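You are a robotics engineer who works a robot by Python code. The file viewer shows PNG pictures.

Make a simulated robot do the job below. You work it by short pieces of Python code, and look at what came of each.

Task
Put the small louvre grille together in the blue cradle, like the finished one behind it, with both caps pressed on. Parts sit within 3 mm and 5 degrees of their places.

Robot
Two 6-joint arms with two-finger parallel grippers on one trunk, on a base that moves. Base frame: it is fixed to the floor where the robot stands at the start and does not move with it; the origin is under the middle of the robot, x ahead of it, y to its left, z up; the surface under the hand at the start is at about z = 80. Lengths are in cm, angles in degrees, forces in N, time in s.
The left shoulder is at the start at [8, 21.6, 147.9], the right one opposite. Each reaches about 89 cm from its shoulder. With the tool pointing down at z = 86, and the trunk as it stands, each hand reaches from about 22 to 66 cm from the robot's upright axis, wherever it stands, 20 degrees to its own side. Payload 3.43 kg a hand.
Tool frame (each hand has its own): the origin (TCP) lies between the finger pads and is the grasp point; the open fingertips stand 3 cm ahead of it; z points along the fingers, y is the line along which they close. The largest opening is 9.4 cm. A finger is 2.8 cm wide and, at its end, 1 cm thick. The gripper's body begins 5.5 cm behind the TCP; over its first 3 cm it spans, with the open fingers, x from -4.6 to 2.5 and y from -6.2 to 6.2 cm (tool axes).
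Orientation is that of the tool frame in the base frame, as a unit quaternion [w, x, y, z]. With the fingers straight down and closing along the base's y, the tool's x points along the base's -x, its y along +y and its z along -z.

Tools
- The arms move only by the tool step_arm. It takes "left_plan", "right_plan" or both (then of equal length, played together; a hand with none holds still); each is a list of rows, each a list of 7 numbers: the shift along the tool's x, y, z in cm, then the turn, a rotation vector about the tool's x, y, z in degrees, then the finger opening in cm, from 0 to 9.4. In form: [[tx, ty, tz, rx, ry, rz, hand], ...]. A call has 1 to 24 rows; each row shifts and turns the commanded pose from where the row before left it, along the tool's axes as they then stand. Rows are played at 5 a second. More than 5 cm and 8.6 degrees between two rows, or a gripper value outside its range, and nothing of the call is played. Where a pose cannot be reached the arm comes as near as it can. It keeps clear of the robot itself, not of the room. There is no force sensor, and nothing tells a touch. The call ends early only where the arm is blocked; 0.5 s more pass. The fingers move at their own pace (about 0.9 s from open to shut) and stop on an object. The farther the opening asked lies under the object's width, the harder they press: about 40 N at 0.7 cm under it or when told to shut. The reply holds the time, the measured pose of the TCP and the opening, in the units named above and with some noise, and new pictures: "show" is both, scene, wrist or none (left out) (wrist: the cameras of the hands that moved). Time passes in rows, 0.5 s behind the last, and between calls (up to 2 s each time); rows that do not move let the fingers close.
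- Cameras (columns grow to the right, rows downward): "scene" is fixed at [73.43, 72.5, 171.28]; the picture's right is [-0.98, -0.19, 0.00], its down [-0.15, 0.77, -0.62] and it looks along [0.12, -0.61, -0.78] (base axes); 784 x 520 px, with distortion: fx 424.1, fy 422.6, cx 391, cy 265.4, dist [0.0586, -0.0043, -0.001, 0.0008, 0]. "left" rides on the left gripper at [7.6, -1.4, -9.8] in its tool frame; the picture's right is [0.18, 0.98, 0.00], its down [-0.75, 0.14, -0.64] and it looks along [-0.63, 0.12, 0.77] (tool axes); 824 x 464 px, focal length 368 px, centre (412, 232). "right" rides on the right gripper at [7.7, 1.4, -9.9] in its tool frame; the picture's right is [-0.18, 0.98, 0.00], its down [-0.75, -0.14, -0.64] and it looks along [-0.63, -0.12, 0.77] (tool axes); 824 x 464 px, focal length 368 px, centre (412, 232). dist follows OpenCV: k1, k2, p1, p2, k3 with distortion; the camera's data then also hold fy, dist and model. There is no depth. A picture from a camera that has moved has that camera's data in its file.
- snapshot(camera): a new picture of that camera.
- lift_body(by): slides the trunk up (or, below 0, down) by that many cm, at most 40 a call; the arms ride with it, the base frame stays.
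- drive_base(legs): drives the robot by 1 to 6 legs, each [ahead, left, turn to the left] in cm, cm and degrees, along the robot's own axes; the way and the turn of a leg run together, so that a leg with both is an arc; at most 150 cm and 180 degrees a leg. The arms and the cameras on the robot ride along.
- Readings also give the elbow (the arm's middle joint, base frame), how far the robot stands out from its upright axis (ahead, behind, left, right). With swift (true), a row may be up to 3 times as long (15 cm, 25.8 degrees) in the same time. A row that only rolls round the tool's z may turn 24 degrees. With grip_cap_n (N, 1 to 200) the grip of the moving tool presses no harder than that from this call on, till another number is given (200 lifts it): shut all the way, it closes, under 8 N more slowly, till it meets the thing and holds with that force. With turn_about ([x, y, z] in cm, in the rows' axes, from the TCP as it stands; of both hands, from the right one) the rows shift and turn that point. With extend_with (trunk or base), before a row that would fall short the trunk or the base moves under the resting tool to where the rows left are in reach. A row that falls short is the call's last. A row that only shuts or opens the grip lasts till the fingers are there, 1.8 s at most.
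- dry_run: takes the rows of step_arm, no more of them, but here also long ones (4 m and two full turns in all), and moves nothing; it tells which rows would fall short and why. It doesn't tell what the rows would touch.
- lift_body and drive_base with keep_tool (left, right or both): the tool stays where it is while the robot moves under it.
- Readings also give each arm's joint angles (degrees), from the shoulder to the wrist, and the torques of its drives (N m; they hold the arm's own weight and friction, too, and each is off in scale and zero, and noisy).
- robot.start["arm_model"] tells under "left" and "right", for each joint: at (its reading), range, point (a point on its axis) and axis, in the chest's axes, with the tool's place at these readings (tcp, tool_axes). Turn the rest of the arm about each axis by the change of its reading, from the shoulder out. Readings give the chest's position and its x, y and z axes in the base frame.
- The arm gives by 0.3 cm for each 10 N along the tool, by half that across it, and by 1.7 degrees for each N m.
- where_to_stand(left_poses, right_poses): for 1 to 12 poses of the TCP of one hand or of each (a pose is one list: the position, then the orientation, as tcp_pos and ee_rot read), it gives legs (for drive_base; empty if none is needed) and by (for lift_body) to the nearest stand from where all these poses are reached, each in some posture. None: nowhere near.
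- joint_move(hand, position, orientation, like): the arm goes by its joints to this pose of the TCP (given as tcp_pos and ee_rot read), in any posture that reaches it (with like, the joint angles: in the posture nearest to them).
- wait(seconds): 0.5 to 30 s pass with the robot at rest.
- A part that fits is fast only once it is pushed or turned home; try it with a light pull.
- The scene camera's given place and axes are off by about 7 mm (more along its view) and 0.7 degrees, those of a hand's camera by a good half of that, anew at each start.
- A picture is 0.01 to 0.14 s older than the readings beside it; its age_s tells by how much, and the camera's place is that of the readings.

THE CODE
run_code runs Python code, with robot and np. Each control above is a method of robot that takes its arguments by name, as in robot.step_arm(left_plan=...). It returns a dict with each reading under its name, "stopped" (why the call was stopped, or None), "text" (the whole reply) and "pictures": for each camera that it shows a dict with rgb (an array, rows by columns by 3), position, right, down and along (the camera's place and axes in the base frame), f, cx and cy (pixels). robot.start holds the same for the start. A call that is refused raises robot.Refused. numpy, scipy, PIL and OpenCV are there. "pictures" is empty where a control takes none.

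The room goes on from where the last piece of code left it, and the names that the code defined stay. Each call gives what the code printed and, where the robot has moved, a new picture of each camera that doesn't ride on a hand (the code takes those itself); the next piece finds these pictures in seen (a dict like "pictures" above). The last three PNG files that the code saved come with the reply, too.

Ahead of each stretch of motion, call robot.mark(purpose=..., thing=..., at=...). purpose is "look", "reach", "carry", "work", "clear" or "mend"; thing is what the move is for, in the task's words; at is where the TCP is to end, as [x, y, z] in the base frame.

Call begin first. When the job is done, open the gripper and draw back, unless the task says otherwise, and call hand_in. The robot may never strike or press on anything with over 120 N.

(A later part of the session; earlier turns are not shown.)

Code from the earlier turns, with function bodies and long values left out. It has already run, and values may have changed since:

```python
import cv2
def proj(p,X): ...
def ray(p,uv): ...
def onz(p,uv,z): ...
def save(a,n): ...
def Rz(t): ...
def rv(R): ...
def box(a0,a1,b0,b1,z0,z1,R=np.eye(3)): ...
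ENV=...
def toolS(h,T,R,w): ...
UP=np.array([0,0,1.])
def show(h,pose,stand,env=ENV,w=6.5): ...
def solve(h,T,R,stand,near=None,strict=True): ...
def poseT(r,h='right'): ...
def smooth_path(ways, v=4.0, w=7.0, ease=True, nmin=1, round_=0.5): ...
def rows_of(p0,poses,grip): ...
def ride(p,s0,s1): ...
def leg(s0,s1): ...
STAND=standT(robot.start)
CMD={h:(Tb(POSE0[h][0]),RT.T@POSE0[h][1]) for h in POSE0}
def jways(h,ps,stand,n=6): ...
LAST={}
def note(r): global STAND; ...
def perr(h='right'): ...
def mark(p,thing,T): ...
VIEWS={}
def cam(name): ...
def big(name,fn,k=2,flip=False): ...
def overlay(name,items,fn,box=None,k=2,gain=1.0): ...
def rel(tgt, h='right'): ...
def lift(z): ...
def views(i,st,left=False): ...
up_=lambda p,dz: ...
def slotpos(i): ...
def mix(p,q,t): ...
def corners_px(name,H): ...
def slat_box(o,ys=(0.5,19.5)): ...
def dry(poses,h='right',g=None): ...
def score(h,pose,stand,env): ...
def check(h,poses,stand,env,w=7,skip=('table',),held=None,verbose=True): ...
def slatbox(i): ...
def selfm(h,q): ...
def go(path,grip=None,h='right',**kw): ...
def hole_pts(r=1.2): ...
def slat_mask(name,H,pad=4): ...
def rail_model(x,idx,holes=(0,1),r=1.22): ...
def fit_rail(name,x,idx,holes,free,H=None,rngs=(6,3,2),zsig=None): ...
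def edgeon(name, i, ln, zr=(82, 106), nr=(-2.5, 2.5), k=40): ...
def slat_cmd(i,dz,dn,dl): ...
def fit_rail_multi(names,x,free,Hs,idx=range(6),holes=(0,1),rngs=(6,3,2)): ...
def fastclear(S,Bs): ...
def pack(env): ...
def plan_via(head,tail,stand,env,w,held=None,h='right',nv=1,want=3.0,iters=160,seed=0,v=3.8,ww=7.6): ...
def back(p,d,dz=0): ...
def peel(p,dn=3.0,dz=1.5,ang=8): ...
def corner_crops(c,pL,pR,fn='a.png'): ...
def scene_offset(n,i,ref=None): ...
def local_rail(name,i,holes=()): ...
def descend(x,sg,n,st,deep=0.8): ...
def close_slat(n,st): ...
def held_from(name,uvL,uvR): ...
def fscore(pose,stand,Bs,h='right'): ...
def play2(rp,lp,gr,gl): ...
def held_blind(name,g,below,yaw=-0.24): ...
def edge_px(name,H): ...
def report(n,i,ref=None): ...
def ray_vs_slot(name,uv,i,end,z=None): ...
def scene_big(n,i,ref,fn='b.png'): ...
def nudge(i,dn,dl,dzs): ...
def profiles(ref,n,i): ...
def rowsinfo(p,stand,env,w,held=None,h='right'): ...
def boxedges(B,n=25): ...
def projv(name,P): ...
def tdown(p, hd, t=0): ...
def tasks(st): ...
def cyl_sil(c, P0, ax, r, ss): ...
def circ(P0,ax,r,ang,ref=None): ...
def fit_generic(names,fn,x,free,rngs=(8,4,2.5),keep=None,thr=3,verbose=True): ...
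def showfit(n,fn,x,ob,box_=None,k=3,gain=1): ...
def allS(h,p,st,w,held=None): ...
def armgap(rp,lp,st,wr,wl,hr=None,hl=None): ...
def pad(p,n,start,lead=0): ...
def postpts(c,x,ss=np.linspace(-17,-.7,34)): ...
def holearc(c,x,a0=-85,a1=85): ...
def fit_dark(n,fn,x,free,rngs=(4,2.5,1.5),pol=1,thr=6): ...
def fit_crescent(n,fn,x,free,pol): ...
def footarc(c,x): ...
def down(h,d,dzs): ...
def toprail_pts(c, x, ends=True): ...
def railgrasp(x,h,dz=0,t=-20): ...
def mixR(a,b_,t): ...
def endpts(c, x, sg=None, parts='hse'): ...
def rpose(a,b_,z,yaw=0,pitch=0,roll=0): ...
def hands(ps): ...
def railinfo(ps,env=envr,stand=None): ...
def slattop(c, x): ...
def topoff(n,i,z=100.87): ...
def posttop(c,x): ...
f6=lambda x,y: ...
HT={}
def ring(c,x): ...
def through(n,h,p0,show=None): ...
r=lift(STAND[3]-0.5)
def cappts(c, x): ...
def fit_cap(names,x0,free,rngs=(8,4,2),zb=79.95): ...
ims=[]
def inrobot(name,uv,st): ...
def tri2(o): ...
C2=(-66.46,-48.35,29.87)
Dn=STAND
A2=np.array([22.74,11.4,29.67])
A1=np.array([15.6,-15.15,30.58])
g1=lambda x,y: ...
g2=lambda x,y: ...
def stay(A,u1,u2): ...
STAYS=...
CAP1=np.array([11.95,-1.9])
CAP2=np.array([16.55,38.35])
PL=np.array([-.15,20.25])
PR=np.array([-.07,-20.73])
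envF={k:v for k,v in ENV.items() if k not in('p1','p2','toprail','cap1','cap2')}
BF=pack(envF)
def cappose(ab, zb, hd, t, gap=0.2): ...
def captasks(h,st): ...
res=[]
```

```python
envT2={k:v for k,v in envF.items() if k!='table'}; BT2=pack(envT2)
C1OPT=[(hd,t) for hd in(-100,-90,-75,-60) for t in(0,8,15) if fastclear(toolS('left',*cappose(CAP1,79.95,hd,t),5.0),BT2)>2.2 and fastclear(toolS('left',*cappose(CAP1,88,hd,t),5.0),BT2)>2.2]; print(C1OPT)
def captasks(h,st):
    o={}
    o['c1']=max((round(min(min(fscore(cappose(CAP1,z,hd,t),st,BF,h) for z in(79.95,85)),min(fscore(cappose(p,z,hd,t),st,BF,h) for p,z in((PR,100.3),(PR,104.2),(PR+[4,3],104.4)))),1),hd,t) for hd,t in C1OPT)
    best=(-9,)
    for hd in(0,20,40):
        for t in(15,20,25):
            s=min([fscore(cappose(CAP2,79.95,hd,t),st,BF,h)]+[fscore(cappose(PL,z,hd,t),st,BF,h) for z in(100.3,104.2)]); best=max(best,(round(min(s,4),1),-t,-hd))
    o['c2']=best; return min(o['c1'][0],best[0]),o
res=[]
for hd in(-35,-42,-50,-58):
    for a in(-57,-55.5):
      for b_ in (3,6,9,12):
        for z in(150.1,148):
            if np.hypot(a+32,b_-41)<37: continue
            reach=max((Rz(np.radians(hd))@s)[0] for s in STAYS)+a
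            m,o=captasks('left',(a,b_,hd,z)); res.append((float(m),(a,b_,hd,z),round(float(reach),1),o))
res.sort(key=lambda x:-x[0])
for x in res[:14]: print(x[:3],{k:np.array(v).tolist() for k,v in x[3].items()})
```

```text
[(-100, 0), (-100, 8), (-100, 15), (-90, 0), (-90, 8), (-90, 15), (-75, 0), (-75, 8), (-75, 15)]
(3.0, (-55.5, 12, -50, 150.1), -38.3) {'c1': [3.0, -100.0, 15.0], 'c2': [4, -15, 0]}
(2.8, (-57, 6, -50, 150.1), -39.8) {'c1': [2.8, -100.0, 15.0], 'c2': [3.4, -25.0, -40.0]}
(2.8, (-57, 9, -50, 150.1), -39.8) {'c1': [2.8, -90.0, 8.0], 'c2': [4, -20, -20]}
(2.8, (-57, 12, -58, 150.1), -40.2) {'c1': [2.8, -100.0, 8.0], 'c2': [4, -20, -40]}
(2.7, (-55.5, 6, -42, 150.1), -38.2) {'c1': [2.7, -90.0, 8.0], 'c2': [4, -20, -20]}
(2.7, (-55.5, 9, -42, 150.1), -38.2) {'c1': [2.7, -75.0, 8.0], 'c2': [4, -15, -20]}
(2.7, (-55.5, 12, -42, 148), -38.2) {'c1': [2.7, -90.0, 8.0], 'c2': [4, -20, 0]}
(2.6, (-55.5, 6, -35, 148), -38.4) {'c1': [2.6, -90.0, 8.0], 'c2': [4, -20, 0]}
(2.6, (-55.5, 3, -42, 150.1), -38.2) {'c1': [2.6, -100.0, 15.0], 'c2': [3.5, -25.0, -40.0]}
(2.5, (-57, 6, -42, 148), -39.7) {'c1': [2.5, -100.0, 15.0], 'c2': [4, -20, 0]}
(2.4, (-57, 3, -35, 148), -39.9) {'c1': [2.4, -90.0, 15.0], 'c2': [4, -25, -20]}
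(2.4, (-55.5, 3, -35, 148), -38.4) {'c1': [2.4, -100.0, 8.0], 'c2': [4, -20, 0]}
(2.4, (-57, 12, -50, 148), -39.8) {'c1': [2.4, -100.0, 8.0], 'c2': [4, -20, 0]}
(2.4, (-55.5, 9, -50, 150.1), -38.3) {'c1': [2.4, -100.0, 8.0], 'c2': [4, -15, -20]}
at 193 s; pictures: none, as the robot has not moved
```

```python
for nm,uv,z in(('wheel',(560,420),5),('lobe',(590,398),27),('lobe2',(535,277),27),('rear',(672,345),27)):
    P=onz(cam('S53'),uv,z); v=Rz(-np.radians(C2[2]))@(P-[C2[0],C2[1],0]); print(nm,v.round(1),np.hypot(*v[:2]).round(1))
E=(-56.5,9.5,-48.,STAND[3]); lg,sp=leg(STAND,E); print(np.round(lg,1),[round(np.hypot(s[0]+32,s[1]-41),1) for s in sp[::3]],[round(max((Rz(np.radians(s[2]))@q)[0] for q in STAYS)+s[0],1) for s in sp[::3]])
r0,l0=up_(CMD['right'],.7),up_(CMD['left'],.7)
H2,T2=15,20; Lk=tdown((7,30,106.5),H2,T2)
lways=[l0,(l0[0]+[-.2,0,3.6],l0[1]),(l0[0]+[.3,1.5,7.3],mix(l0,Lk,.12)[1]),(np.array([3,24,108.]),mix(l0,Lk,.55)[1]),Lk]
lp=smooth_path(lways,v=3.8,w=8.2,round_=.35); rowsinfo(lp,STAND,envF,6.8,h='left')
print('kept while driving'); check('left',[Lk]*len(sp),sp,envF,5)
out=[]
for fw in(40,44,48,52):
  for lat in(-26,-30):
    for z in(112,114):
      for hd,t in((30,20),(30,28),(0,22),(45,30),(90,-30)):
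        tr=tdown(np.array([STAND[0],STAND[1],0])+Rz(np.radians(STAND[2]))@[fw,lat,z],hd,t)
        if solve('right',*tr,STAND) is None: continue
        ok=check('right',[ride(tr,STAND,s) for s in sp],sp,envF,7,verbose=False)
        if min(ok[:2])>3.5 and ok[3]>2.5: out.append((round(max(np.linalg.norm(tr[0]-r0[0])/3.8,np.degrees(np.linalg.norm(rv(tr[1].T@r0[1])))/8),1),fw,lat,z,hd,t,np.round(ok,1).tolist(),tr))
out.sort(key=lambda o:o[0])
for o in out[:6]: print(o[:7])
```

```text
wheel [14.1 27.7  5. ] 31.1
lobe [10.7 27.8 27. ] 29.8
lobe2 [ 15.1 -24.8  27. ] 29.0
rear [-26.2   9.   27. ] 27.8
[  8.6  -2.  -48.9] [np.float64(41.0), np.float64(40.0), np.float64(39.5), np.float64(39.2), np.float64(39.4), np.float64(39.9)] [np.float64(-51.0), np.float64(-47.5), np.float64(-44.4), np.float64(-42.0), np.float64(-40.2), np.float64(-39.2)]
0 [ -0.   16.5 101.7] tilt 20 (14.6, 'fence') (0.8, 'grille')  jm 14 sm 20.0 [-27, 57, 16, -18, -83, -60]
1 [ -0.1  16.7 104.4] tilt 19 (14.6, 'fence') (1.1, 'grille')  jm 21 sm 18.1 [-26, 50, 35, -18, -94, -62]
2 [  0.2  17.6 106.8] tilt 18 (14.6, 'fence') (1.8, 'pl')  jm 16 sm 17.5 [-25, 48, 45, -16, -99, -58]
3 [  0.6  18.6 107.8] tilt 15 (14.6, 'fence') (1.7, 'pl')  jm 14 sm 17.3 [-23, 46, 50, -15, -101, -52]
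4 [  1.1  19.7 107.8] tilt 14 (14.6, 'fence') (1.1, 'pl')  jm 14 sm 17.2 [-22, 45, 53, -13, -101, -46]
5 [  1.5  20.7 107.9] tilt 12 (14.6, 'fence') (0.9, 'pl')  jm 15 sm 17.0 [-20, 44, 55, -12, -100, -39]
6 [  2.   21.8 107.9] tilt 11 (14.6, 'fence') (0.9, 'pl')  jm 16 sm 16.8 [-19, 43, 57, -11, -99, -33]
7 [  2.5  22.8 107.9] tilt 10 (14.6, 'fence') (1.0, 'pl')  jm 17 sm 16.6 [-17, 42, 60, -10, -98, -26]
8 [  3.   23.9 108. ] tilt 10 (14.6, 'fence') (1.0, 'pl')  jm 18 sm 16.3 [-16, 41, 62, -9, -97, -20]
9 [  3.6  24.9 107.8] tilt 11 (14.6, 'fence') (0.8, 'pl')  jm 20 sm 16.1 [-15, 40, 63, -8, -95, -13]
10 [  4.2  25.9 107.5] tilt 12 (14.6, 'fence') (1.3, 'pl')  jm 22 sm 16.0 [-13, 39, 63, -8, -93, -6]
11 [  4.9  26.9 107.3] tilt 14 (14.6, 'fence') (2.5, 'pl')  jm 24 sm 15.8 [-12, 38, 64, -7, -91, 1]
12 [  5.6  27.9 107. ] tilt 16 (14.6, 'fence') (4.0, 'pl')  jm 27 sm 15.6 [-11, 38, 64, -7, -88, 8]
13 [  6.2  28.9 106.8] tilt 18 (14.6, 'fence') (5.1, 'grille')  jm 30 sm 15.5 [-10, 37, 64, -7, -85, 15]
14 [  6.8  29.7 106.6] tilt 19 (14.6, 'fence') (6.2, 'grille')  jm 32 sm 15.4 [-9, 37, 64, -8, -83, 21]
15 [  7.   30.  106.5] tilt 20 (14.6, 'fence') (6.7, 'grille')  jm 33 sm 15.3 [-9, 37, 64, -8, -82, 23]
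kept while driving
left 16 rows; arm (14.3, 'pl', 15) tool (7.0, 'grille', 0) held (99, '') joints 17.6 self 7.3 dq 6 q [ 64.   5. 112.   0. -97.  -1.]
(np.float64(8.3), 48, -26, 114, 45, 30, [16.4, 3.9, 99.0, 3.0, 0.0, 6.8])
(np.float64(8.3), 52, -26, 114, 45, 30, [14.4, 3.9, 99.0, 5.4, 0.0, 7.6])
(np.float64(8.3), 52, -30, 114, 45, 30, [14.4, 3.9, 99.0, 4.0, 0.0, 9.0])
(np.float64(9.4), 40, -26, 114, 30, 28, [22.2, 4.4, 99.0, 3.8, 0.0, 4.0])
(np.float64(9.4), 44, -26, 114, 30, 28, [19.7, 3.9, 99.0, 4.8, 0.0, 5.2])
(np.float64(9.4), 44, -30, 114, 30, 28, [19.4, 3.9, 99.0, 2.9, 0.0, 6.1])
at 193 s; pictures: none, as the robot has not moved
```

```python
lways=[l0,(l0[0]+[-.3,0,3.6],l0[1]),(l0[0]+[0,1.2,7.9],mix(l0,Lk,.12)[1]),(np.array([3,24,108.8]),mix(l0,Lk,.55)[1]),Lk]
lp=smooth_path(lways,v=3.8,w=8.2,round_=.35); check('left',lp[2:],STAND,envF,7)
trR=out[3][7]; rways=[r0,up_(r0,3.6),(r0[0]+[-.8,-.3,8],mix(r0,trR,.15)[1]),(np.array([-9,-14.5,112.]),mix(r0,trR,.6)[1]),trR]
rp=smooth_path(rways,v=3.8,w=8.2,round_=.35); rowsinfo(rp,STAND,envF,7)
n=max(len(rp),len(lp)); rp,lp=pad(rp,n,r0),pad(lp,n,l0); print(armgap(rp,lp,STAND,7,7).min(), armgap([ride(trR,STAND,s) for s in sp[-1:]],[Lk],E,7,7))
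print(robot.dry_run(right_plan=rows_of(CMD['right'],[r0,r0]+rp,7),left_plan=rows_of(CMD['left'],[l0,l0]+lp,7))['text'][:300])
```

```text
left 14 rows; arm (14.6, 'fence', 0) tool (1.5, 'pl', 7) held (99, '') joints 12.5 self 15.3 dq 7 q [ -9.  37.  64.  -8. -82.  23.]
0 [  0.2 -17.1 101.6] tilt 20 (7.8, 'sign') (0.7, 'grille')  jm 22 sm 14.3 [4, 34, 60, -20, -93, -95]
1 [  0.  -17.2 104.4] tilt 19 (8.7, 'sign') (1.1, 'grille')  jm 17 sm 14.2 [5, 34, 66, -19, -98, -95]
2 [ -0.6 -17.3 107.5] tilt 14 (9.7, 'sign') (2.3, 'pr')  jm 11 sm 13.7 [7, 33, 73, -14, -104, -92]
3 [ -2.3 -16.8 109. ] tilt 10 (10.0, 'sign') (3.2, 'pr')  jm 7 sm 12.3 [8, 30, 81, -10, -108, -86]
4 [ -4.3 -16.1 109.9] tilt 7 (10.4, 'sign') (4.1, 'pr')  jm 4 sm 10.4 [10, 27, 89, -5, -111, -80]
5 [ -6.4 -15.4 110.8] tilt 7 (11.0, 'sign') (5.2, 'pr')  jm 1 sm 8.4 [11, 23, 97, 0, -114, -73]
6 [ -8.4 -14.7 111.7] tilt 10 (12.1, 'sign') (5.8, 'sign')  jm -0 sm 7.7 [12, 20, 104, 5, -115, -66]
7 [-11.5 -13.8 112.4] tilt 14 (13.6, 'sign') (3.7, 'sign')  jm -1 sm 7.3 [14, 14, 113, 10, -116, -58]
8 [-15.2 -12.8 112.9] tilt 18 (16.0, 'sign') (2.5, 'sign')  jm -1 sm 6.7 [16, 8, 122, 14, -116, -51]
9 [-18.8 -11.8 113.4] tilt 23 (18.7, 'sign') (3.9, 'sign')  jm 0 sm 5.7 [18, 1, 130, 18, -115, -44]
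10 [-21.7 -11.1 113.8] tilt 26 (21.1, 'sign') (3.8, 'sign')  jm 3 sm 4.5 [20, -5, 136, 22, -112, -40]
11 [-23.  -10.7 114. ] tilt 28 (22.2, 'sign') (4.4, 'sign')  jm 4 sm 4.0 [21, -7, 139, 23, -111, -38]
11.5 [31.9]
right hand would fall short: row 9, 10, 11 (row 9: joint 5 at its end (1 is at the shoulder); short by 0.9 cm and 3.0 degrees; another posture of the arm reaches the last pose; with extend_with the robot looks for a place from which the rows are in reach)
at 193 s; pictures: scene
```

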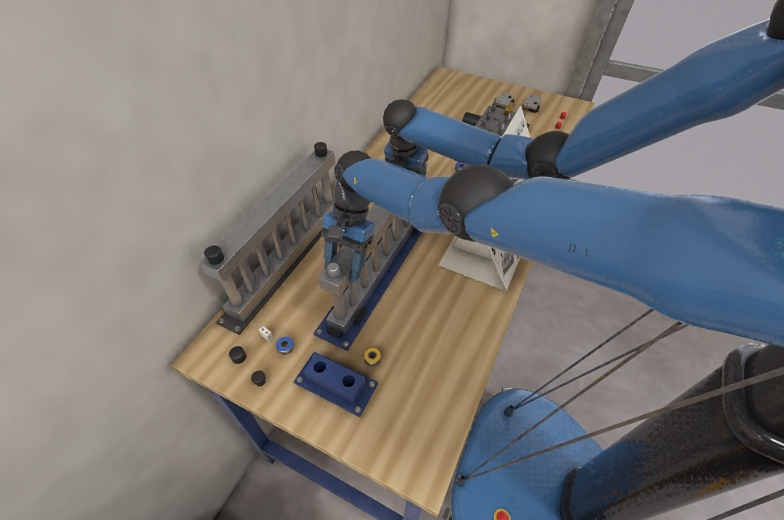

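```python
r1=(r0[0]+[-.6,-.2,7.6],r0[1])
best=None
for hd,t,fw,z in((20,30,46,114.5),(20,34,46,114.5),(30,34,48,114.5),(30,36,50,114.5)):
    trR=tdown(np.array([STAND[0],STAND[1],0])+Rz(np.radians(STAND[2]))@[fw,-26,z],hd,t)
    jw=jways('right',[r1,trR],STAND,4); jw=[jw[0]]+[up_(p,d) for p,d in zip(jw[1:],(.5,1,.7,0))]
    rp=smooth_path([r0,up_(r0,3.6)]+jw,v=3.8,w=8.2,round_=.35); ok=check('right',rp[2:],STAND,envF,7); ok2=check('right',[ride(trR,STAND,s) for s in sp],sp,envF,7)
    sc=min(ok[1]+1,ok[3],ok2[1])
    if best is None or sc>best[0]: best=(sc,rp,trR)
sc,rp,trR=best; rowsinfo(rp,STAND,envF,7)
n=max(len(rp),len(lp)); rp,lp=pad(rp,n,r0),pad(lp,n,l0); print(armgap(rp,lp,STAND,7,7).min())
print(robot.dry_run(right_plan=rows_of(CMD['right'],[r0,r0]+rp,7),left_plan=rows_of(CMD['left'],[l0,l0]+lp,7))['text'][:300])
```

```text
right 12 rows; arm (9.5, 'sign', 1) tool (2.4, 'pr', 0) held (99, '') joints 8.2 self 5.1 dq 8 q [  15.   -1.  132.   17. -106.  -26.]
right 16 rows; arm (19.3, 'sign', 0) tool (4.4, 'sign', 1) held (99, '') joints 9.4 self 5.1 dq 0 q [  15.   -1.  132.   17. -106.  -26.]
right 13 rows; arm (9.4, 'sign', 2) tool (2.2, 'pr', 2) held (99, '') joints 10.6 self 4.8 dq 7 q [  17.   -3.  133.   19. -101.  -27.]
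right 16 rows; arm (19.7, 'sign', 0) tool (4.4, 'sign', 1) held (99, '') joints 13.7 self 4.8 dq 0 q [  17.   -3.  133.   19. -101.  -27.]
right 12 rows; arm (9.5, 'sign', 0) tool (2.3, 'pr', 0) held (99, '') joints 9.3 self 5.8 dq 7 q [  18.    2.  128.   25. -104.  -36.]
right 16 rows; arm (17.9, 'sign', 0) tool (4.4, 'sign', 2) held (99, '') joints 11.2 self 5.8 dq 0 q [  18.    2.  128.   25. -104.  -36.]
right 12 rows; arm (9.5, 'sign', 1) tool (2.3, 'pr', 0) held (99, '') joints 10.6 self 6.1 dq 7 q [  18.    4.  125.   26. -101.  -36.]
right 16 rows; arm (16.9, 'sign', 0) tool (4.4, 'sign', 4) held (99, '') joints 14.0 self 6.1 dq 0 q [  18.    4.  125.   26. -101.  -36.]
0 [  0.2 -17.1 101.6] tilt 20 (7.8, 'sign') (0.7, 'grille')  jm 22 sm 14.3 [4, 34, 60, -20, -93, -95]
1 [  0.  -17.1 104.6] tilt 20 (8.7, 'sign') (1.3, 'grille')  jm 17 sm 14.2 [4, 34, 66, -20, -98, -97]
2 [ -0.6 -17.2 107.6] tilt 19 (9.6, 'sign') (2.4, 'pr')  jm 12 sm 13.8 [5, 33, 73, -19, -103, -98]
3 [ -1.7 -16.9 107.9] tilt 16 (9.5, 'sign') (2.4, 'pr')  jm 10 sm 12.4 [6, 30, 79, -16, -105, -92]
4 [ -2.8 -16.6 108. ] tilt 14 (9.5, 'sign') (2.5, 'pr')  jm 10 sm 10.7 [7, 27, 84, -13, -105, -85]
5 [ -4.1 -16.2 108.3] tilt 13 (9.9, 'sign') (2.9, 'pr')  jm 10 sm 9.0 [8, 24, 90, -10, -105, -79]
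6 [ -5.5 -15.7 108.9] tilt 12 (10.4, 'sign') (3.5, 'pr')  jm 9 sm 7.3 [9, 21, 96, -6, -106, -72]
7 [ -6.9 -15.1 109.5] tilt 14 (11.1, 'sign') (4.6, 'pr')  jm 9 sm 6.8 [10, 18, 102, -2, -106, -65]
8 [ -8.6 -14.4 110.2] tilt 16 (12.2, 'sign') (5.6, 'sign')  jm 8 sm 6.7 [11, 15, 108, 1, -107, -57]
9 [-10.4 -13.7 111. ] tilt 19 (13.5, 'sign') (4.6, 'sign')  jm 8 sm 6.5 [12, 11, 114, 5, -107, -50]
10 [-12.3 -12.8 112. ] tilt 22 (15.0, 'sign') (3.7, 'sign')  jm 8 sm 6.2 [13, 8, 119, 9, -107, -42]
11 [-14.5 -11.8 113.1] tilt 26 (16.9, 'sign') (3.5, 'sign')  jm 8 sm 5.8 [14, 4, 126, 13, -107, -35]
12 [-16.2 -11.  114.1] tilt 29 (18.6, 'sign') (4.0, 'sign')  jm 9 sm 5.3 [15, 1, 130, 16, -106, -29]
13 [-17.  -10.6 114.5] tilt 30 (19.3, 'sign') (4.5, 'sign')  jm 9 sm 5.1 [15, -1, 132, 17, -106, -26]
11.5
every row is in reach
at 193 s; pictures: scene
```

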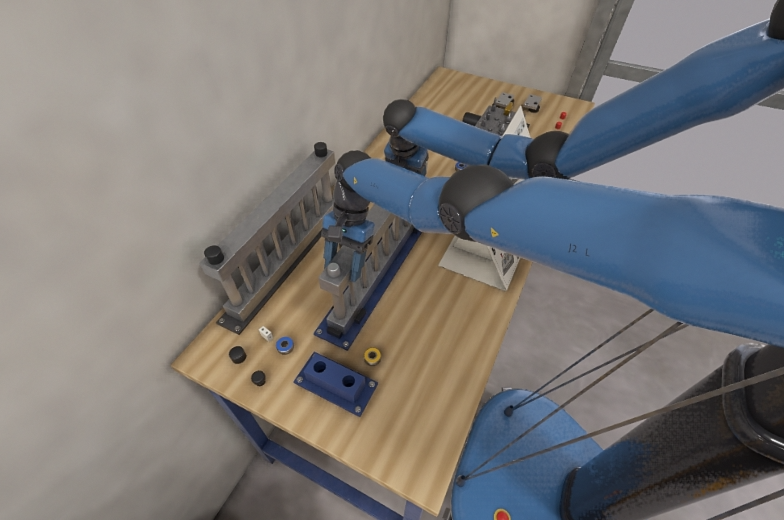

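```python
rA,lA=up_(CMD['right'],.5),up_(CMD['left'],.5)
mark('clear','top rail',trR[0]); r=play2([rA,rA],[lA,lA],[3.6,7.0],[3.6,7.0])
if r is not None:
    r=play2(rp,lp,7.0,np.r_[[7.0]*8,[5.6]*(len(lp)-8)])
    views(82,6,left=True)
    for n in('S70','S82'):
        x,ob=fit_dark(n,ring,[-.14,20.1,102.9,1.06],[0,1],(2,1.5),pol=-1,thr=3); x,ob=fit_dark(n,ring,[0,-21,102.9,1.06],[0,1],(2,1.5),pol=-1,thr=3)
    big('R82','a.png',2); big('L82','b.png',2)
```

```text
t 194.1 at [ -0.44 -16.74 100.39] err [-0.6   0.35  0.33] rot [ 0.28 -0.25  0.27] grip 7.05 | at [ -0.39  16.5  100.59] err [-0.43  0.    0.35] rot [0.09 0.04 0.05] grip 7.07
t 198.5 at [-17.42 -10.45 114.9 ] err [-0.43  0.18  0.4 ] rot [ 0.07 -0.14  0.29] grip 7.05 | at [  6.57  29.96 106.95] err [-0.43 -0.04  0.45] rot [ 0.15 -0.25 -0.39] grip 5.63
S70 [-0.167, 20.073, 102.9, 1.06] 45 0.22
S70 [-0.282, -20.949, 102.9, 1.06] 31 0.22
S82 [-0.282, 20.305, 102.9, 1.06] 18 0.24
S82 [-0.385, -20.831, 102.9, 1.06] 26 0.22
at 199 s; pictures: scene, a.png, b.png
```

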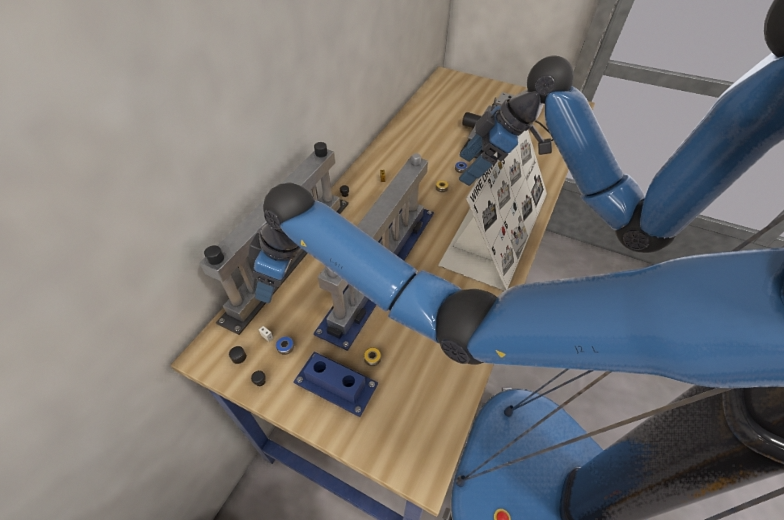

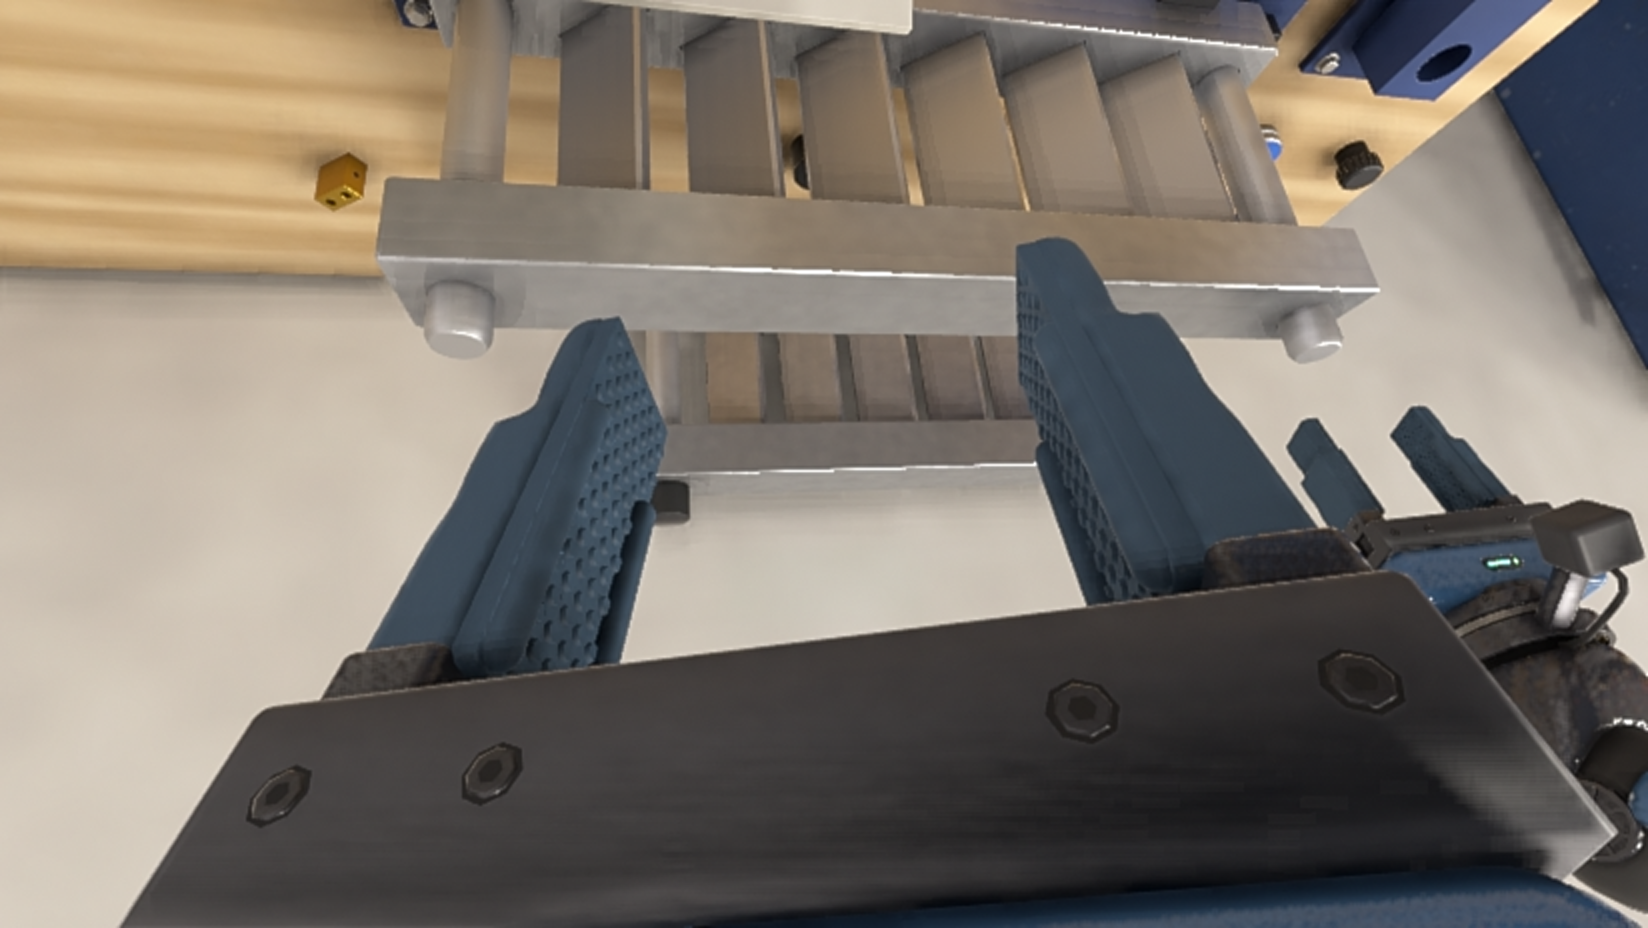

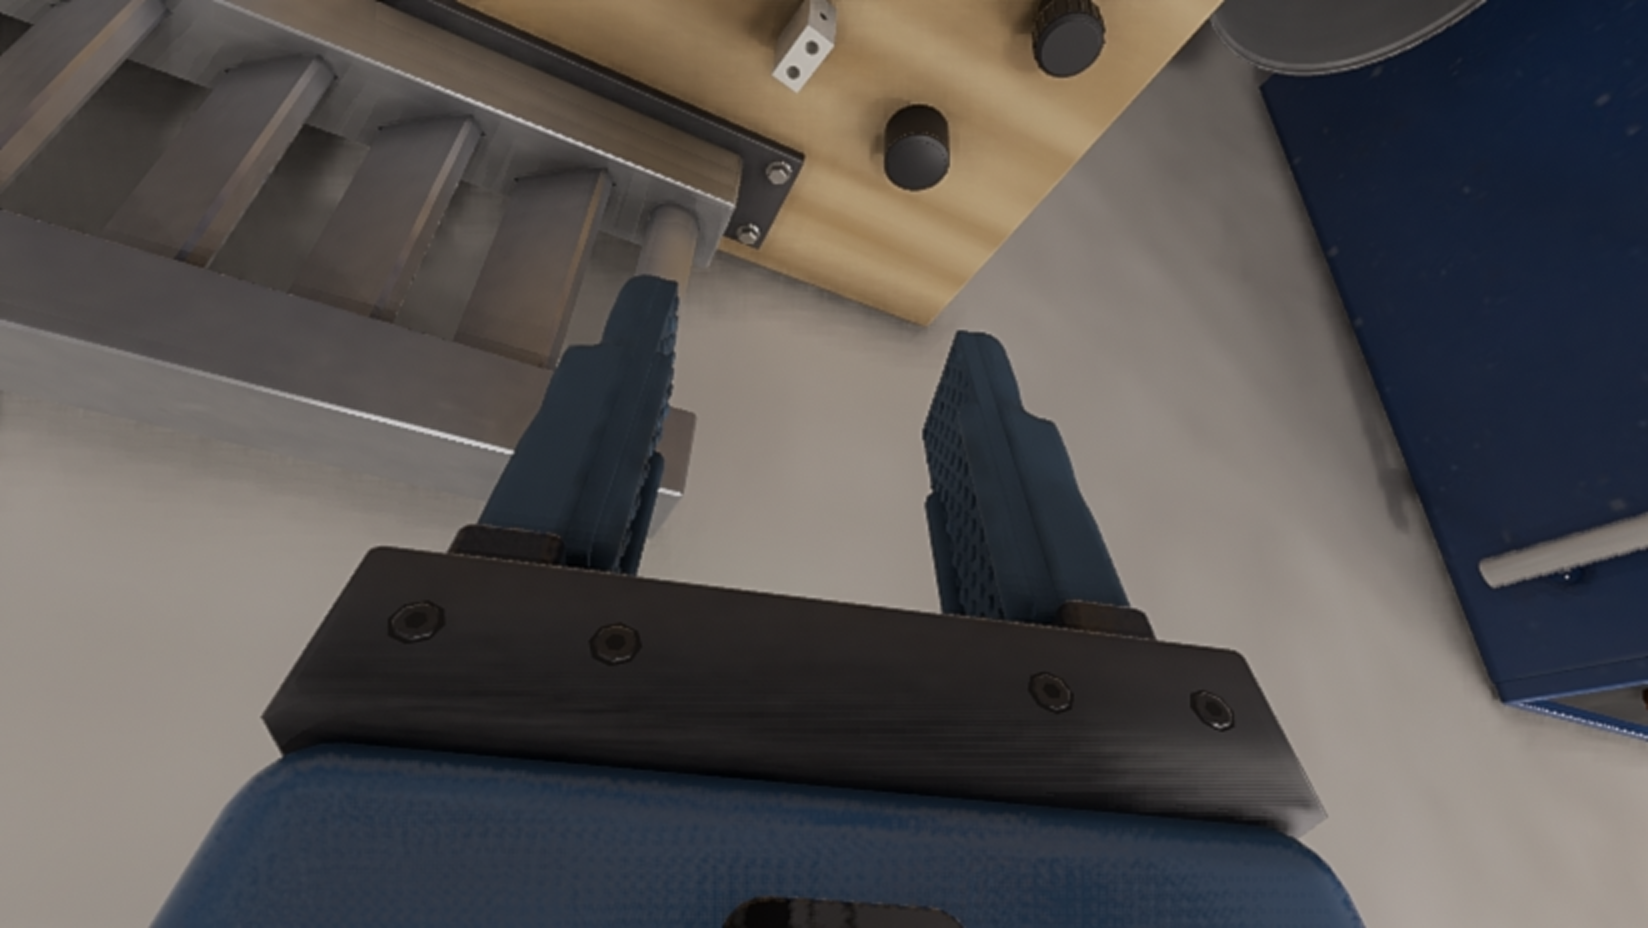

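```python
errL=poseT(LAST['r'],'left')[0]-CMD['left'][0]
mark('reach','left cap',Lk[0]); lg,sp=leg(STAND,E); s0=STAND
r=robot.drive_base(legs=[lg],keep_tool='left'); note(r); CMD['right']=ride(CMD['right'],s0,STAND)
print(r['stopped'],np.round(STAND,2),r['t']); print(r['text'][:300]); print(perr('left'),'|',perr('right'))
views(83,7,left=True)
x,ob,fn=fit_cap(['L83'],[*CAP2,1.62,2.42],[0,1]); x2,ob,fn=fit_cap(['L82'],[*CAP2,1.62,2.42],[0,1])
```

```text
None [-56.47   9.57 -47.77 149.97] 206.2
t: 206.2
left_tcp_pos: [104.87, 29.18, 106.83]
left_ee_rot: [0.174, -0.002, 0.985, -0.001]
left_grip_width: 5.63
left_joint angles: [64.3, 4.8, 0.0, 113.8, 0.6, -98.6, -1.0]
left_joint torques: [0.1, 9.33, 0.83, 7.37, -0.02, 0.46, 0.01]
left_elbow: [68.16, 28.63, 114.21]
right_tcp_pos: [36.26, -26.4
at [  6.55  30.31 106.83] err [-0.45  0.31  0.33] rot [-0.14 -0.07  0.27] grip 5.63 | at [-45.25 -41.25 114.99] err [-0.28  0.38  0.54] rot [-0.06 -0.18  0.33] grip 7.05
['L83'] [16.532, 38.36, 1.62, 2.42] 40 0.16
['L82'] [16.629, 38.362, 1.62, 2.42] 40 0.22
at 206 s; pictures: scene
```

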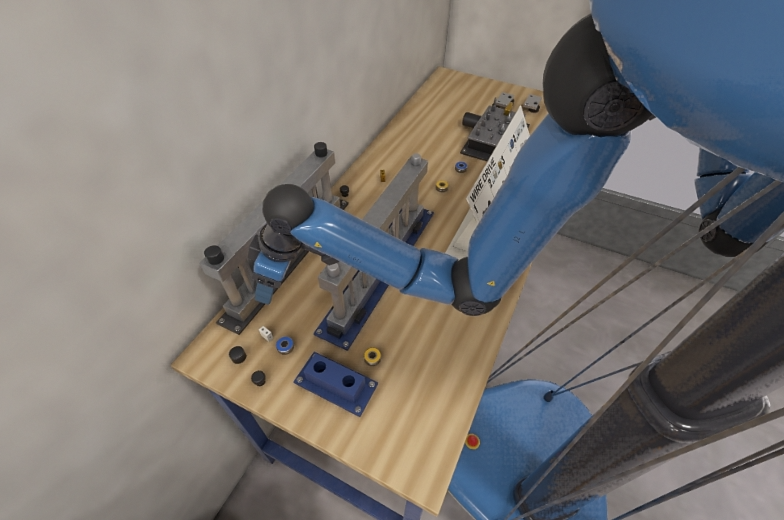

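```python
save(np.vstack([np.hstack([overlay(n,[(proj(cam(n),ring(None,[*p,102.9,1.06])[0][::3]),(255,0,0))],None,bx,20) for n in('S70','S83')]) for p,bx in(((-.15,20.08),(320,255,348,280)),((-.02,-20.97),(402,145,430,170)))]),'a.png')
g2p=cappose(CAP2,79.95,H2,T2); pre=up_(g2p,4.2)
p=smooth_path([CMD['left'],(np.array([13.5,37,95.]),g2p[1]),up_(pre,1.5),pre],v=4,w=7); rowsinfo(p+[g2p],STAND,envF,5.4,h='left'); print(dry(p+[up_(g2p,2),g2p],'left',5.4))
```

```text
0 [  7.5  30.6 105.5] tilt 20 (13.6, 'pl') (7.3, 'grille')  jm 19 sm 10.8 [64, 6, 110, 0, -96, -1]
1 [  8.8  31.9 103.3] tilt 20 (12.3, 'pl') (6.9, 'pl')  jm 24 sm 11.7 [66, 7, 104, 1, -91, -3]
2 [ 10.4  33.6 100.5] tilt 20 (10.8, 'pl') (6.3, 'pl')  jm 29 sm 13.0 [67, 9, 96, 1, -86, -4]
3 [12.  35.3 97.7] tilt 20 (9.6, 'pl') (6.5, 'model')  jm 35 sm 14.7 [69, 12, 87, 2, -80, -6]
4 [13.5 36.8 94.8] tilt 20 (8.7, 'pl') (5.6, 'model')  jm 37 sm 16.7 [70, 15, 78, 2, -73, -7]
5 [14.9 37.7 91.5] tilt 20 (7.8, 'pl') (5.1, 'model')  jm 37 sm 18.7 [70, 19, 66, 3, -66, -8]
6 [15.7 38.1 88.8] tilt 20 (7.2, 'pl') (3.2, 'white')  jm 37 sm 20.4 [70, 22, 57, 3, -59, -8]
7 [15.9 38.2 87.6] tilt 20 (7.1, 'pl') (2.4, 'white')  jm 37 sm 21.2 [70, 24, 52, 3, -56, -9]
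8 [15.9 38.2 83.4] tilt 20 (6.6, 'pl') (0.3, 'table')  jm 31 sm 24.2 [70, 30, 33, 4, -43, -10]
every row is in reach
at 206 s; pictures: scene, a.png
```

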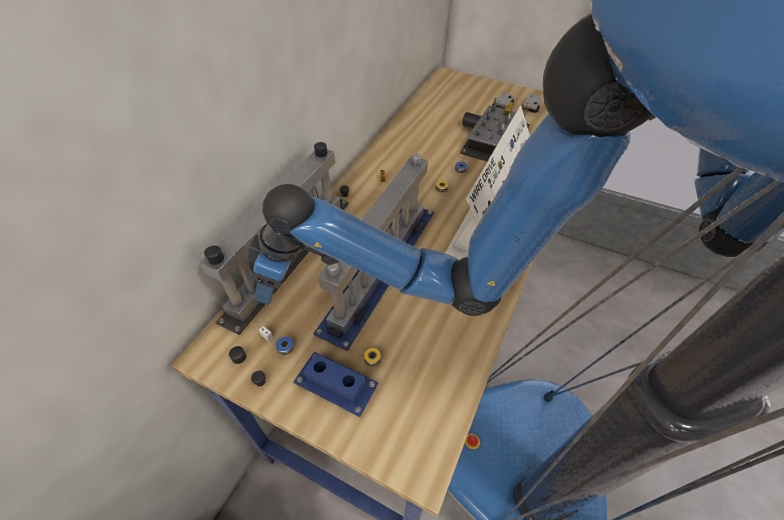

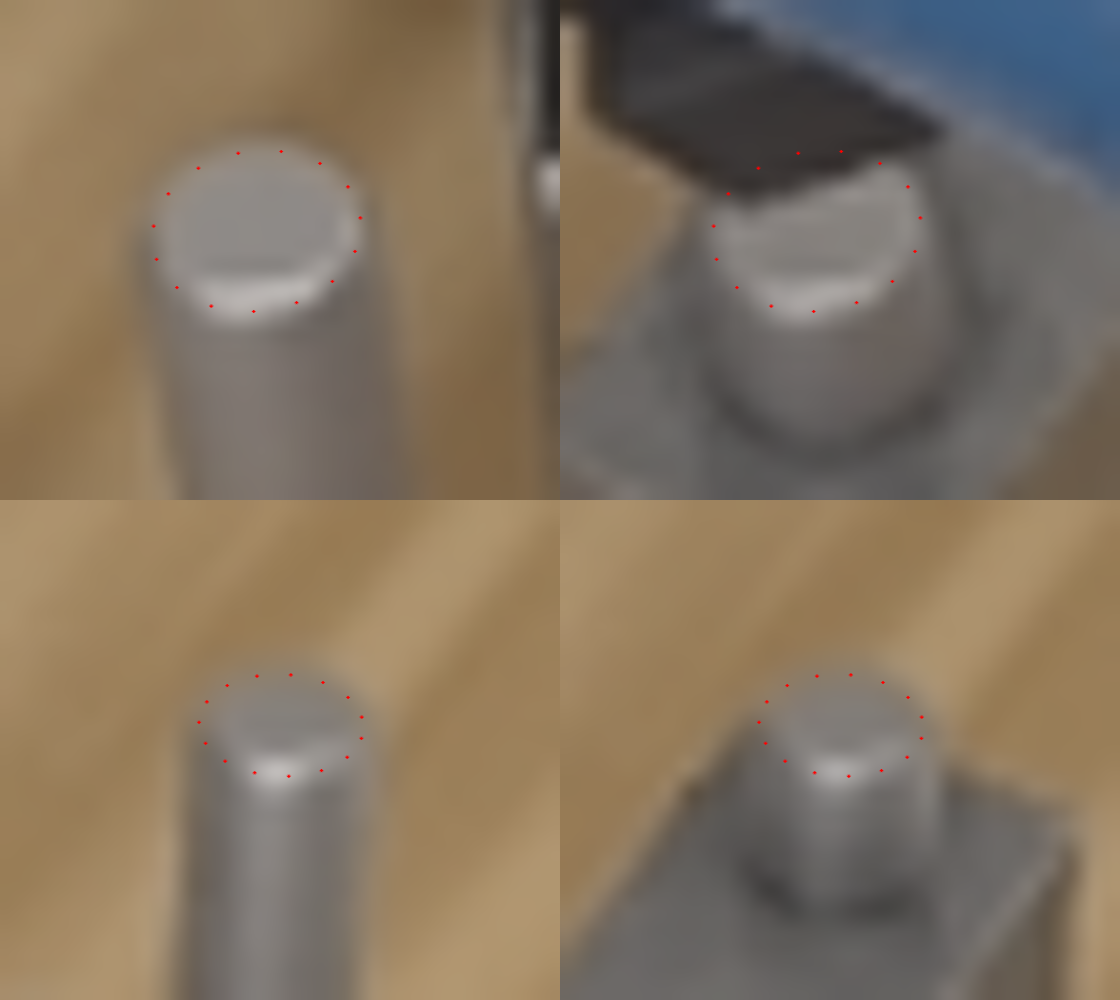

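```python
pre_c=(pre[0]-[-.4,.25,.35],pre[1])
p=smooth_path([CMD['left'],(np.array([13.7,36.8,95.]),g2p[1]),up_(pre_c,1.5),pre_c],v=4,w=7)
mark('reach','left cap',g2p[0]); r=go(p,5.2,'left'); views(84,7,left=True)
x,ob,fn=fit_cap(['L84'],[*CAP2,1.62,2.42],[0,1]); xc=x; fit_cap(['L84'],x,[0,1,2,3],(2,2))
save(showfit('L84',fn,x,ob,(200,0,620,330),3),'a.png')
```

```text
t 208.2 at [15.85 38.22 87.57] err [-0.44  0.3   0.27] rot [-0.14 -0.07  0.27] grip 5.24 chest z 149.97
['L84'] [16.673, 38.001, 1.62, 2.42] 4 0.42
code132:3: RuntimeWarning: invalid value encountered in sqrt
  o=c['position']-P0; o=o-ax*(o@ax); d=np.linalg.norm(o); e1=o/d; e2=np.cross(ax,e1); ca=r/d; sa=np.sqrt(1-ca*ca)
['L84'] [16.839, 38.591, 5.127, -1.107] 4 0.28
at 208 s; pictures: scene, a.png
```

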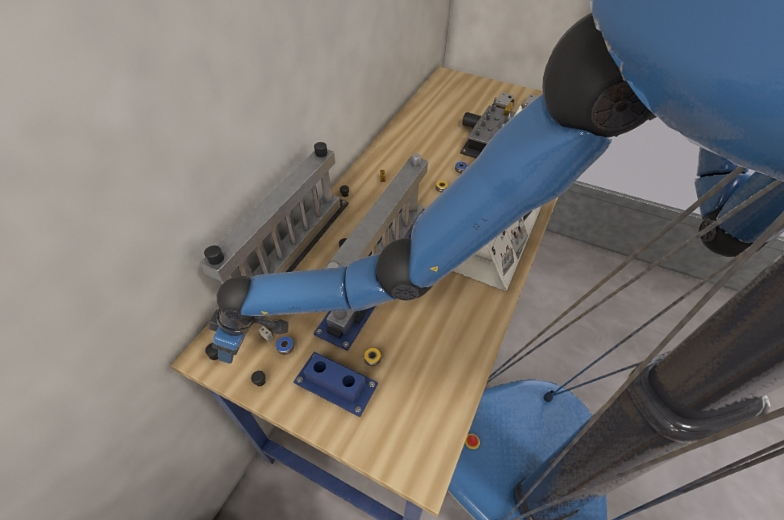

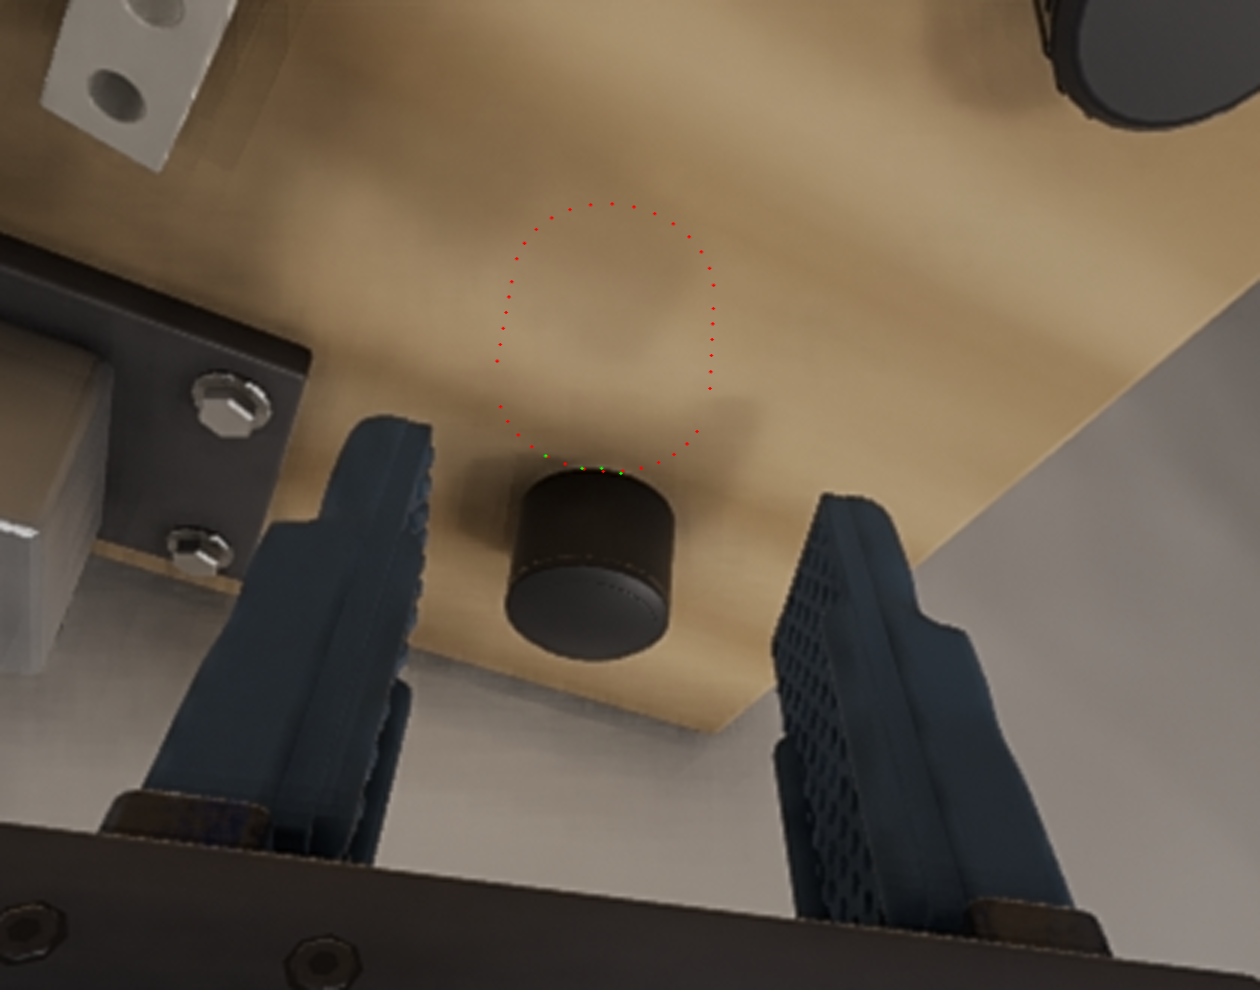

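```python
print(np.array([q[0] for q in p]).round(1).tolist()); print(r['text'][:200])
views(85,7,left=True); c=cam('L85'); g0=onz(c,(200+588/3,612/3),82.37); print(g0)
x,ob,fn=fit_cap(['L84'],[*g0[:2],1.62,2.42],[0,1]); x,ob,fn=fit_cap(['L85'],[*g0[:2],1.62,2.42],[0,1]); xc=x; fit_cap(['L85'],x,[0,1,2,3],(2,2))
a1=showfit('L85',fn,x,ob,(330,130,460,250),5)
d=np.abs(VIEWS['S85']['rgb'].astype(int)-VIEWS['S83']['rgb']).max(-1)
save(np.hstack([overlay(n,[],None,(170,280,400,420),3) for n in('S83','S85')]),'b.png'); save(a1,'a.png')
print(onz(cam('S85'),(212,351),81.3))
```

```text
[[7.6, 30.6, 105.5], [8.9, 31.9, 103.3], [10.6, 33.6, 100.4], [12.2, 35.3, 97.5], [13.8, 36.7, 94.6], [15.2, 37.5, 91.3], [16.1, 37.8, 88.5], [16.3, 37.9, 87.3]]
t: 208.2
left_tcp_pos: [115.91, 34.4, 87.57]
left_ee_rot: [0.174, -0.002, 0.985, -0.001]
left_grip_width: 5.24
left_joint angles: [70.2, 23.7, 0.0, 52.1, 3.1, -56.0, -8.4]
left_joint torques: [-0.08, 
[21.86 40.05 82.37]
['L84'] [22.066, 40.081, 1.62, 2.42] 39 0.12
['L85'] [22.066, 40.082, 1.62, 2.42] 40 0.12
['L85'] [22.039, 40.071, 1.603, 2.461] 40 0.18
[22.16 40.29 81.3 ]
at 208 s; pictures: b.png, a.png
```

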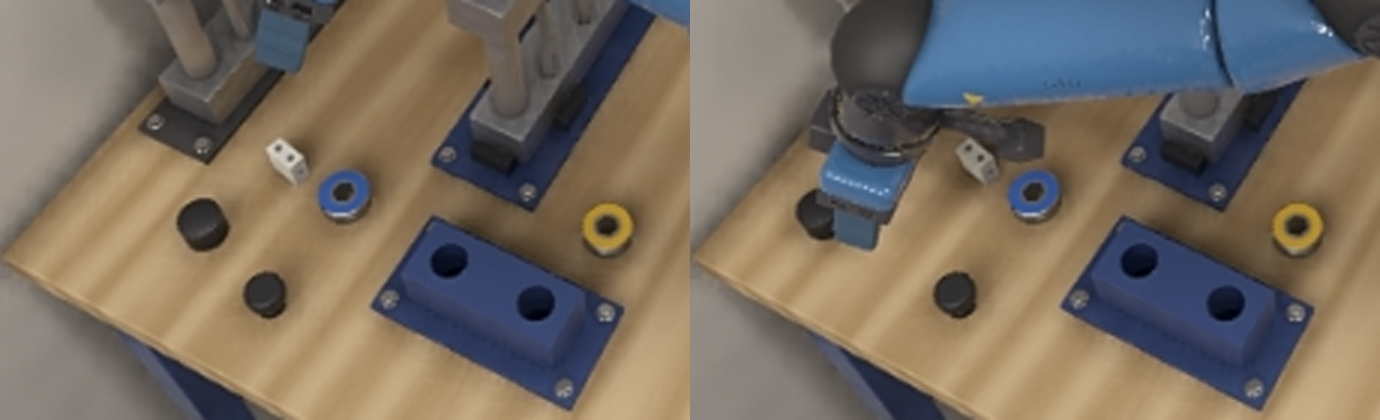

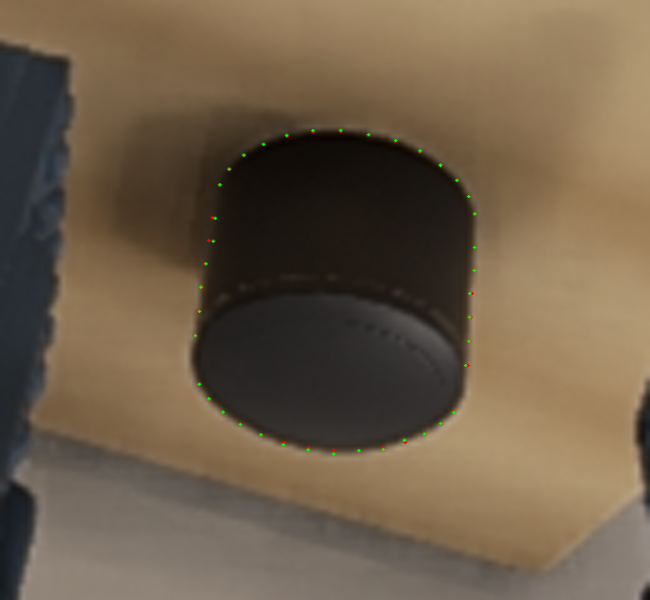

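```python
CAP2=xc[:2].copy(); g2p=cappose(CAP2,79.95,H2,T2)
for z in(146,145,144,143,142,141):
    st=(*STAND[:3],z); print(z,show('left',g2p,st,envF,5.2),show('left',cappose(PL,104.2,H2,T2),st,envF,3.3)[0], show('right',ride(CMD['right'],STAND,st),st,envF,7)[1:])
```

```text
146 (None,) [48.0, -5.0, 134.0, -5.0, -110.0, 12.0] ((33.5, 'prop'), (17.7, 'prop'))
145 ([70.0, 44.0, 17.0, 4.0, -41.0, -9.0], (5.8, 'model'), (3.2, 'mbase')) [48.0, -4.0, 135.0, -5.0, -112.0, 12.0] ((33.0, 'prop'), (17.3, 'prop'))
144 ([70.0, 39.0, 29.0, 3.0, -48.0, -9.0], (5.8, 'model'), (3.2, 'mbase')) [48.0, -2.0, 136.0, -5.0, -114.0, 12.0] ((32.6, 'prop'), (16.9, 'prop'))
143 ([70.0, 37.0, 35.0, 3.0, -52.0, -8.0], (5.8, 'model'), (3.2, 'mbase')) None ((32.1, 'prop'), (16.6, 'prop'))
142 ([70.0, 35.0, 39.0, 3.0, -55.0, -8.0], (5.5, 'pl'), (3.2, 'mbase')) None ((31.7, 'prop'), (16.4, 'prop'))
141 ([70.0, 34.0, 43.0, 3.0, -58.0, -8.0], (5.0, 'pl'), (3.2, 'mbase')) None ((31.2, 'prop'), (16.2, 'prop'))
at 208 s; pictures: none, as the robot has not moved
```

```python
t1=rel(up_(g2p,7.0),'left'); p=smooth_path([CMD['left'],t1],v=3,w=7); check('left',p,STAND,envF,5.2)
mark('mend','left cap',g2p[0]); r=go(p,5.2,'left'); views(86,7,left=True)
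x,ob,fn=fit_cap(['L86'],[*CAP2,1.62,2.42],[0,1]); save(showfit('L86',fn,x,ob,(200,0,620,330),2),'a.png')
if ob['L86'][2].sum()>30 and np.linalg.norm(x[:2]-CAP2)<.5:
    mark('reach','left cap',g2p[0]); r=lift(STAND[3]-6.0); print(perr('left')); views(87,7,left=True)
    x,ob,fn=fit_cap(['L87'],[*CAP2,1.62,2.42],[0,1]); xc=x; save(showfit('L87',fn,x,ob,(200,0,620,330),3),'b.png')
```

```text
left 4 rows; arm (7.4, 'pl', 0) tool (2.9, 'white', 0) held (99, '') joints 29.0 self 22.6 dq 7 q [ 69.  39.  31.   3. -50.  -8.]
t 209.5 at [21.29 39.87 90.6 ] err [-0.55  0.26  0.42] rot [-0.28 -0.15  0.53] grip 5.24 chest z 149.97
['L86'] [21.945, 39.972, 1.62, 2.42] 3 0.39
at 210 s; pictures: scene, a.png
```

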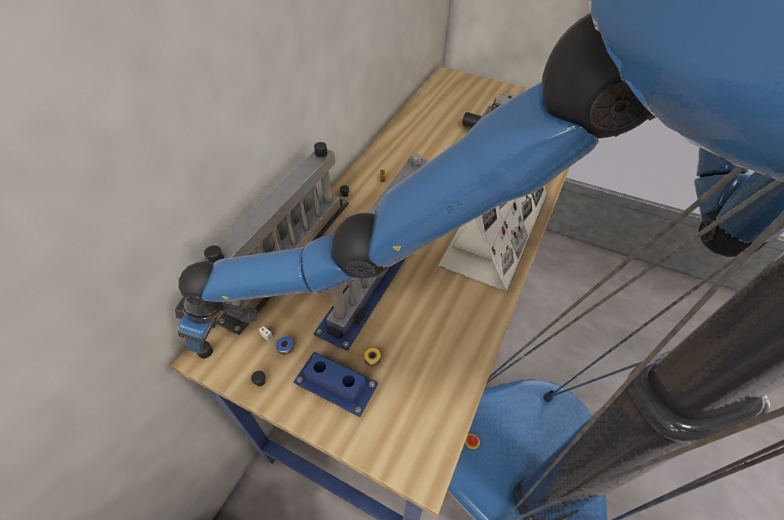

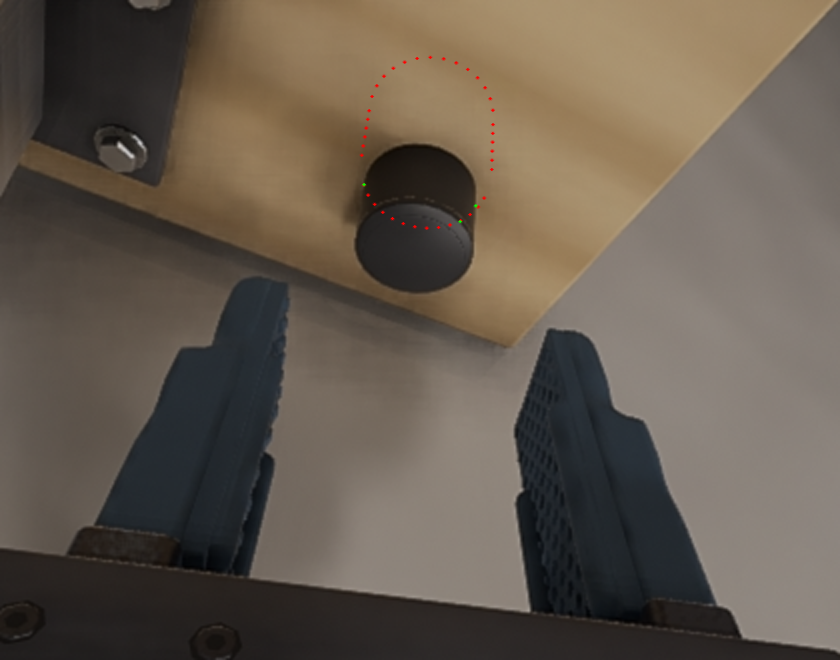

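```python
g0=onz(cam('L86'),(200+415/2,248/2),82.37); x,ob,fn=fit_cap(['L86'],[*g0[:2],1.62,2.42],[0,1]); xa=x
r=robot.wait(seconds=1.0); note(r); print(r['t'],perr('left'),r['left_joint torques']); views(87,7,left=True)
x,ob,fn=fit_cap(['L87'],xa,[0,1]); xc=x; save(showfit('L87',fn,x,ob,(0,0,824,464),2),'a.png')
save(np.hstack([overlay(n,[],None,(160,270,300,400),4) for n in('S83','S85','S87')]),'b.png')
```

```text
['L86'] [24.256, 40.73, 1.62, 2.42] 38 0.37
210.5 at [21.26 39.87 90.58] err [-0.58  0.26  0.4 ] rot [-0.28 -0.15  0.53] grip 5.24 [-0.43, 17.0, 0.35, 7.1, 0.04, 0.48, -0.06]
['L87'] [24.246, 40.677, 1.62, 2.42] 38 0.27
at 211 s; pictures: scene, a.png, b.png
```

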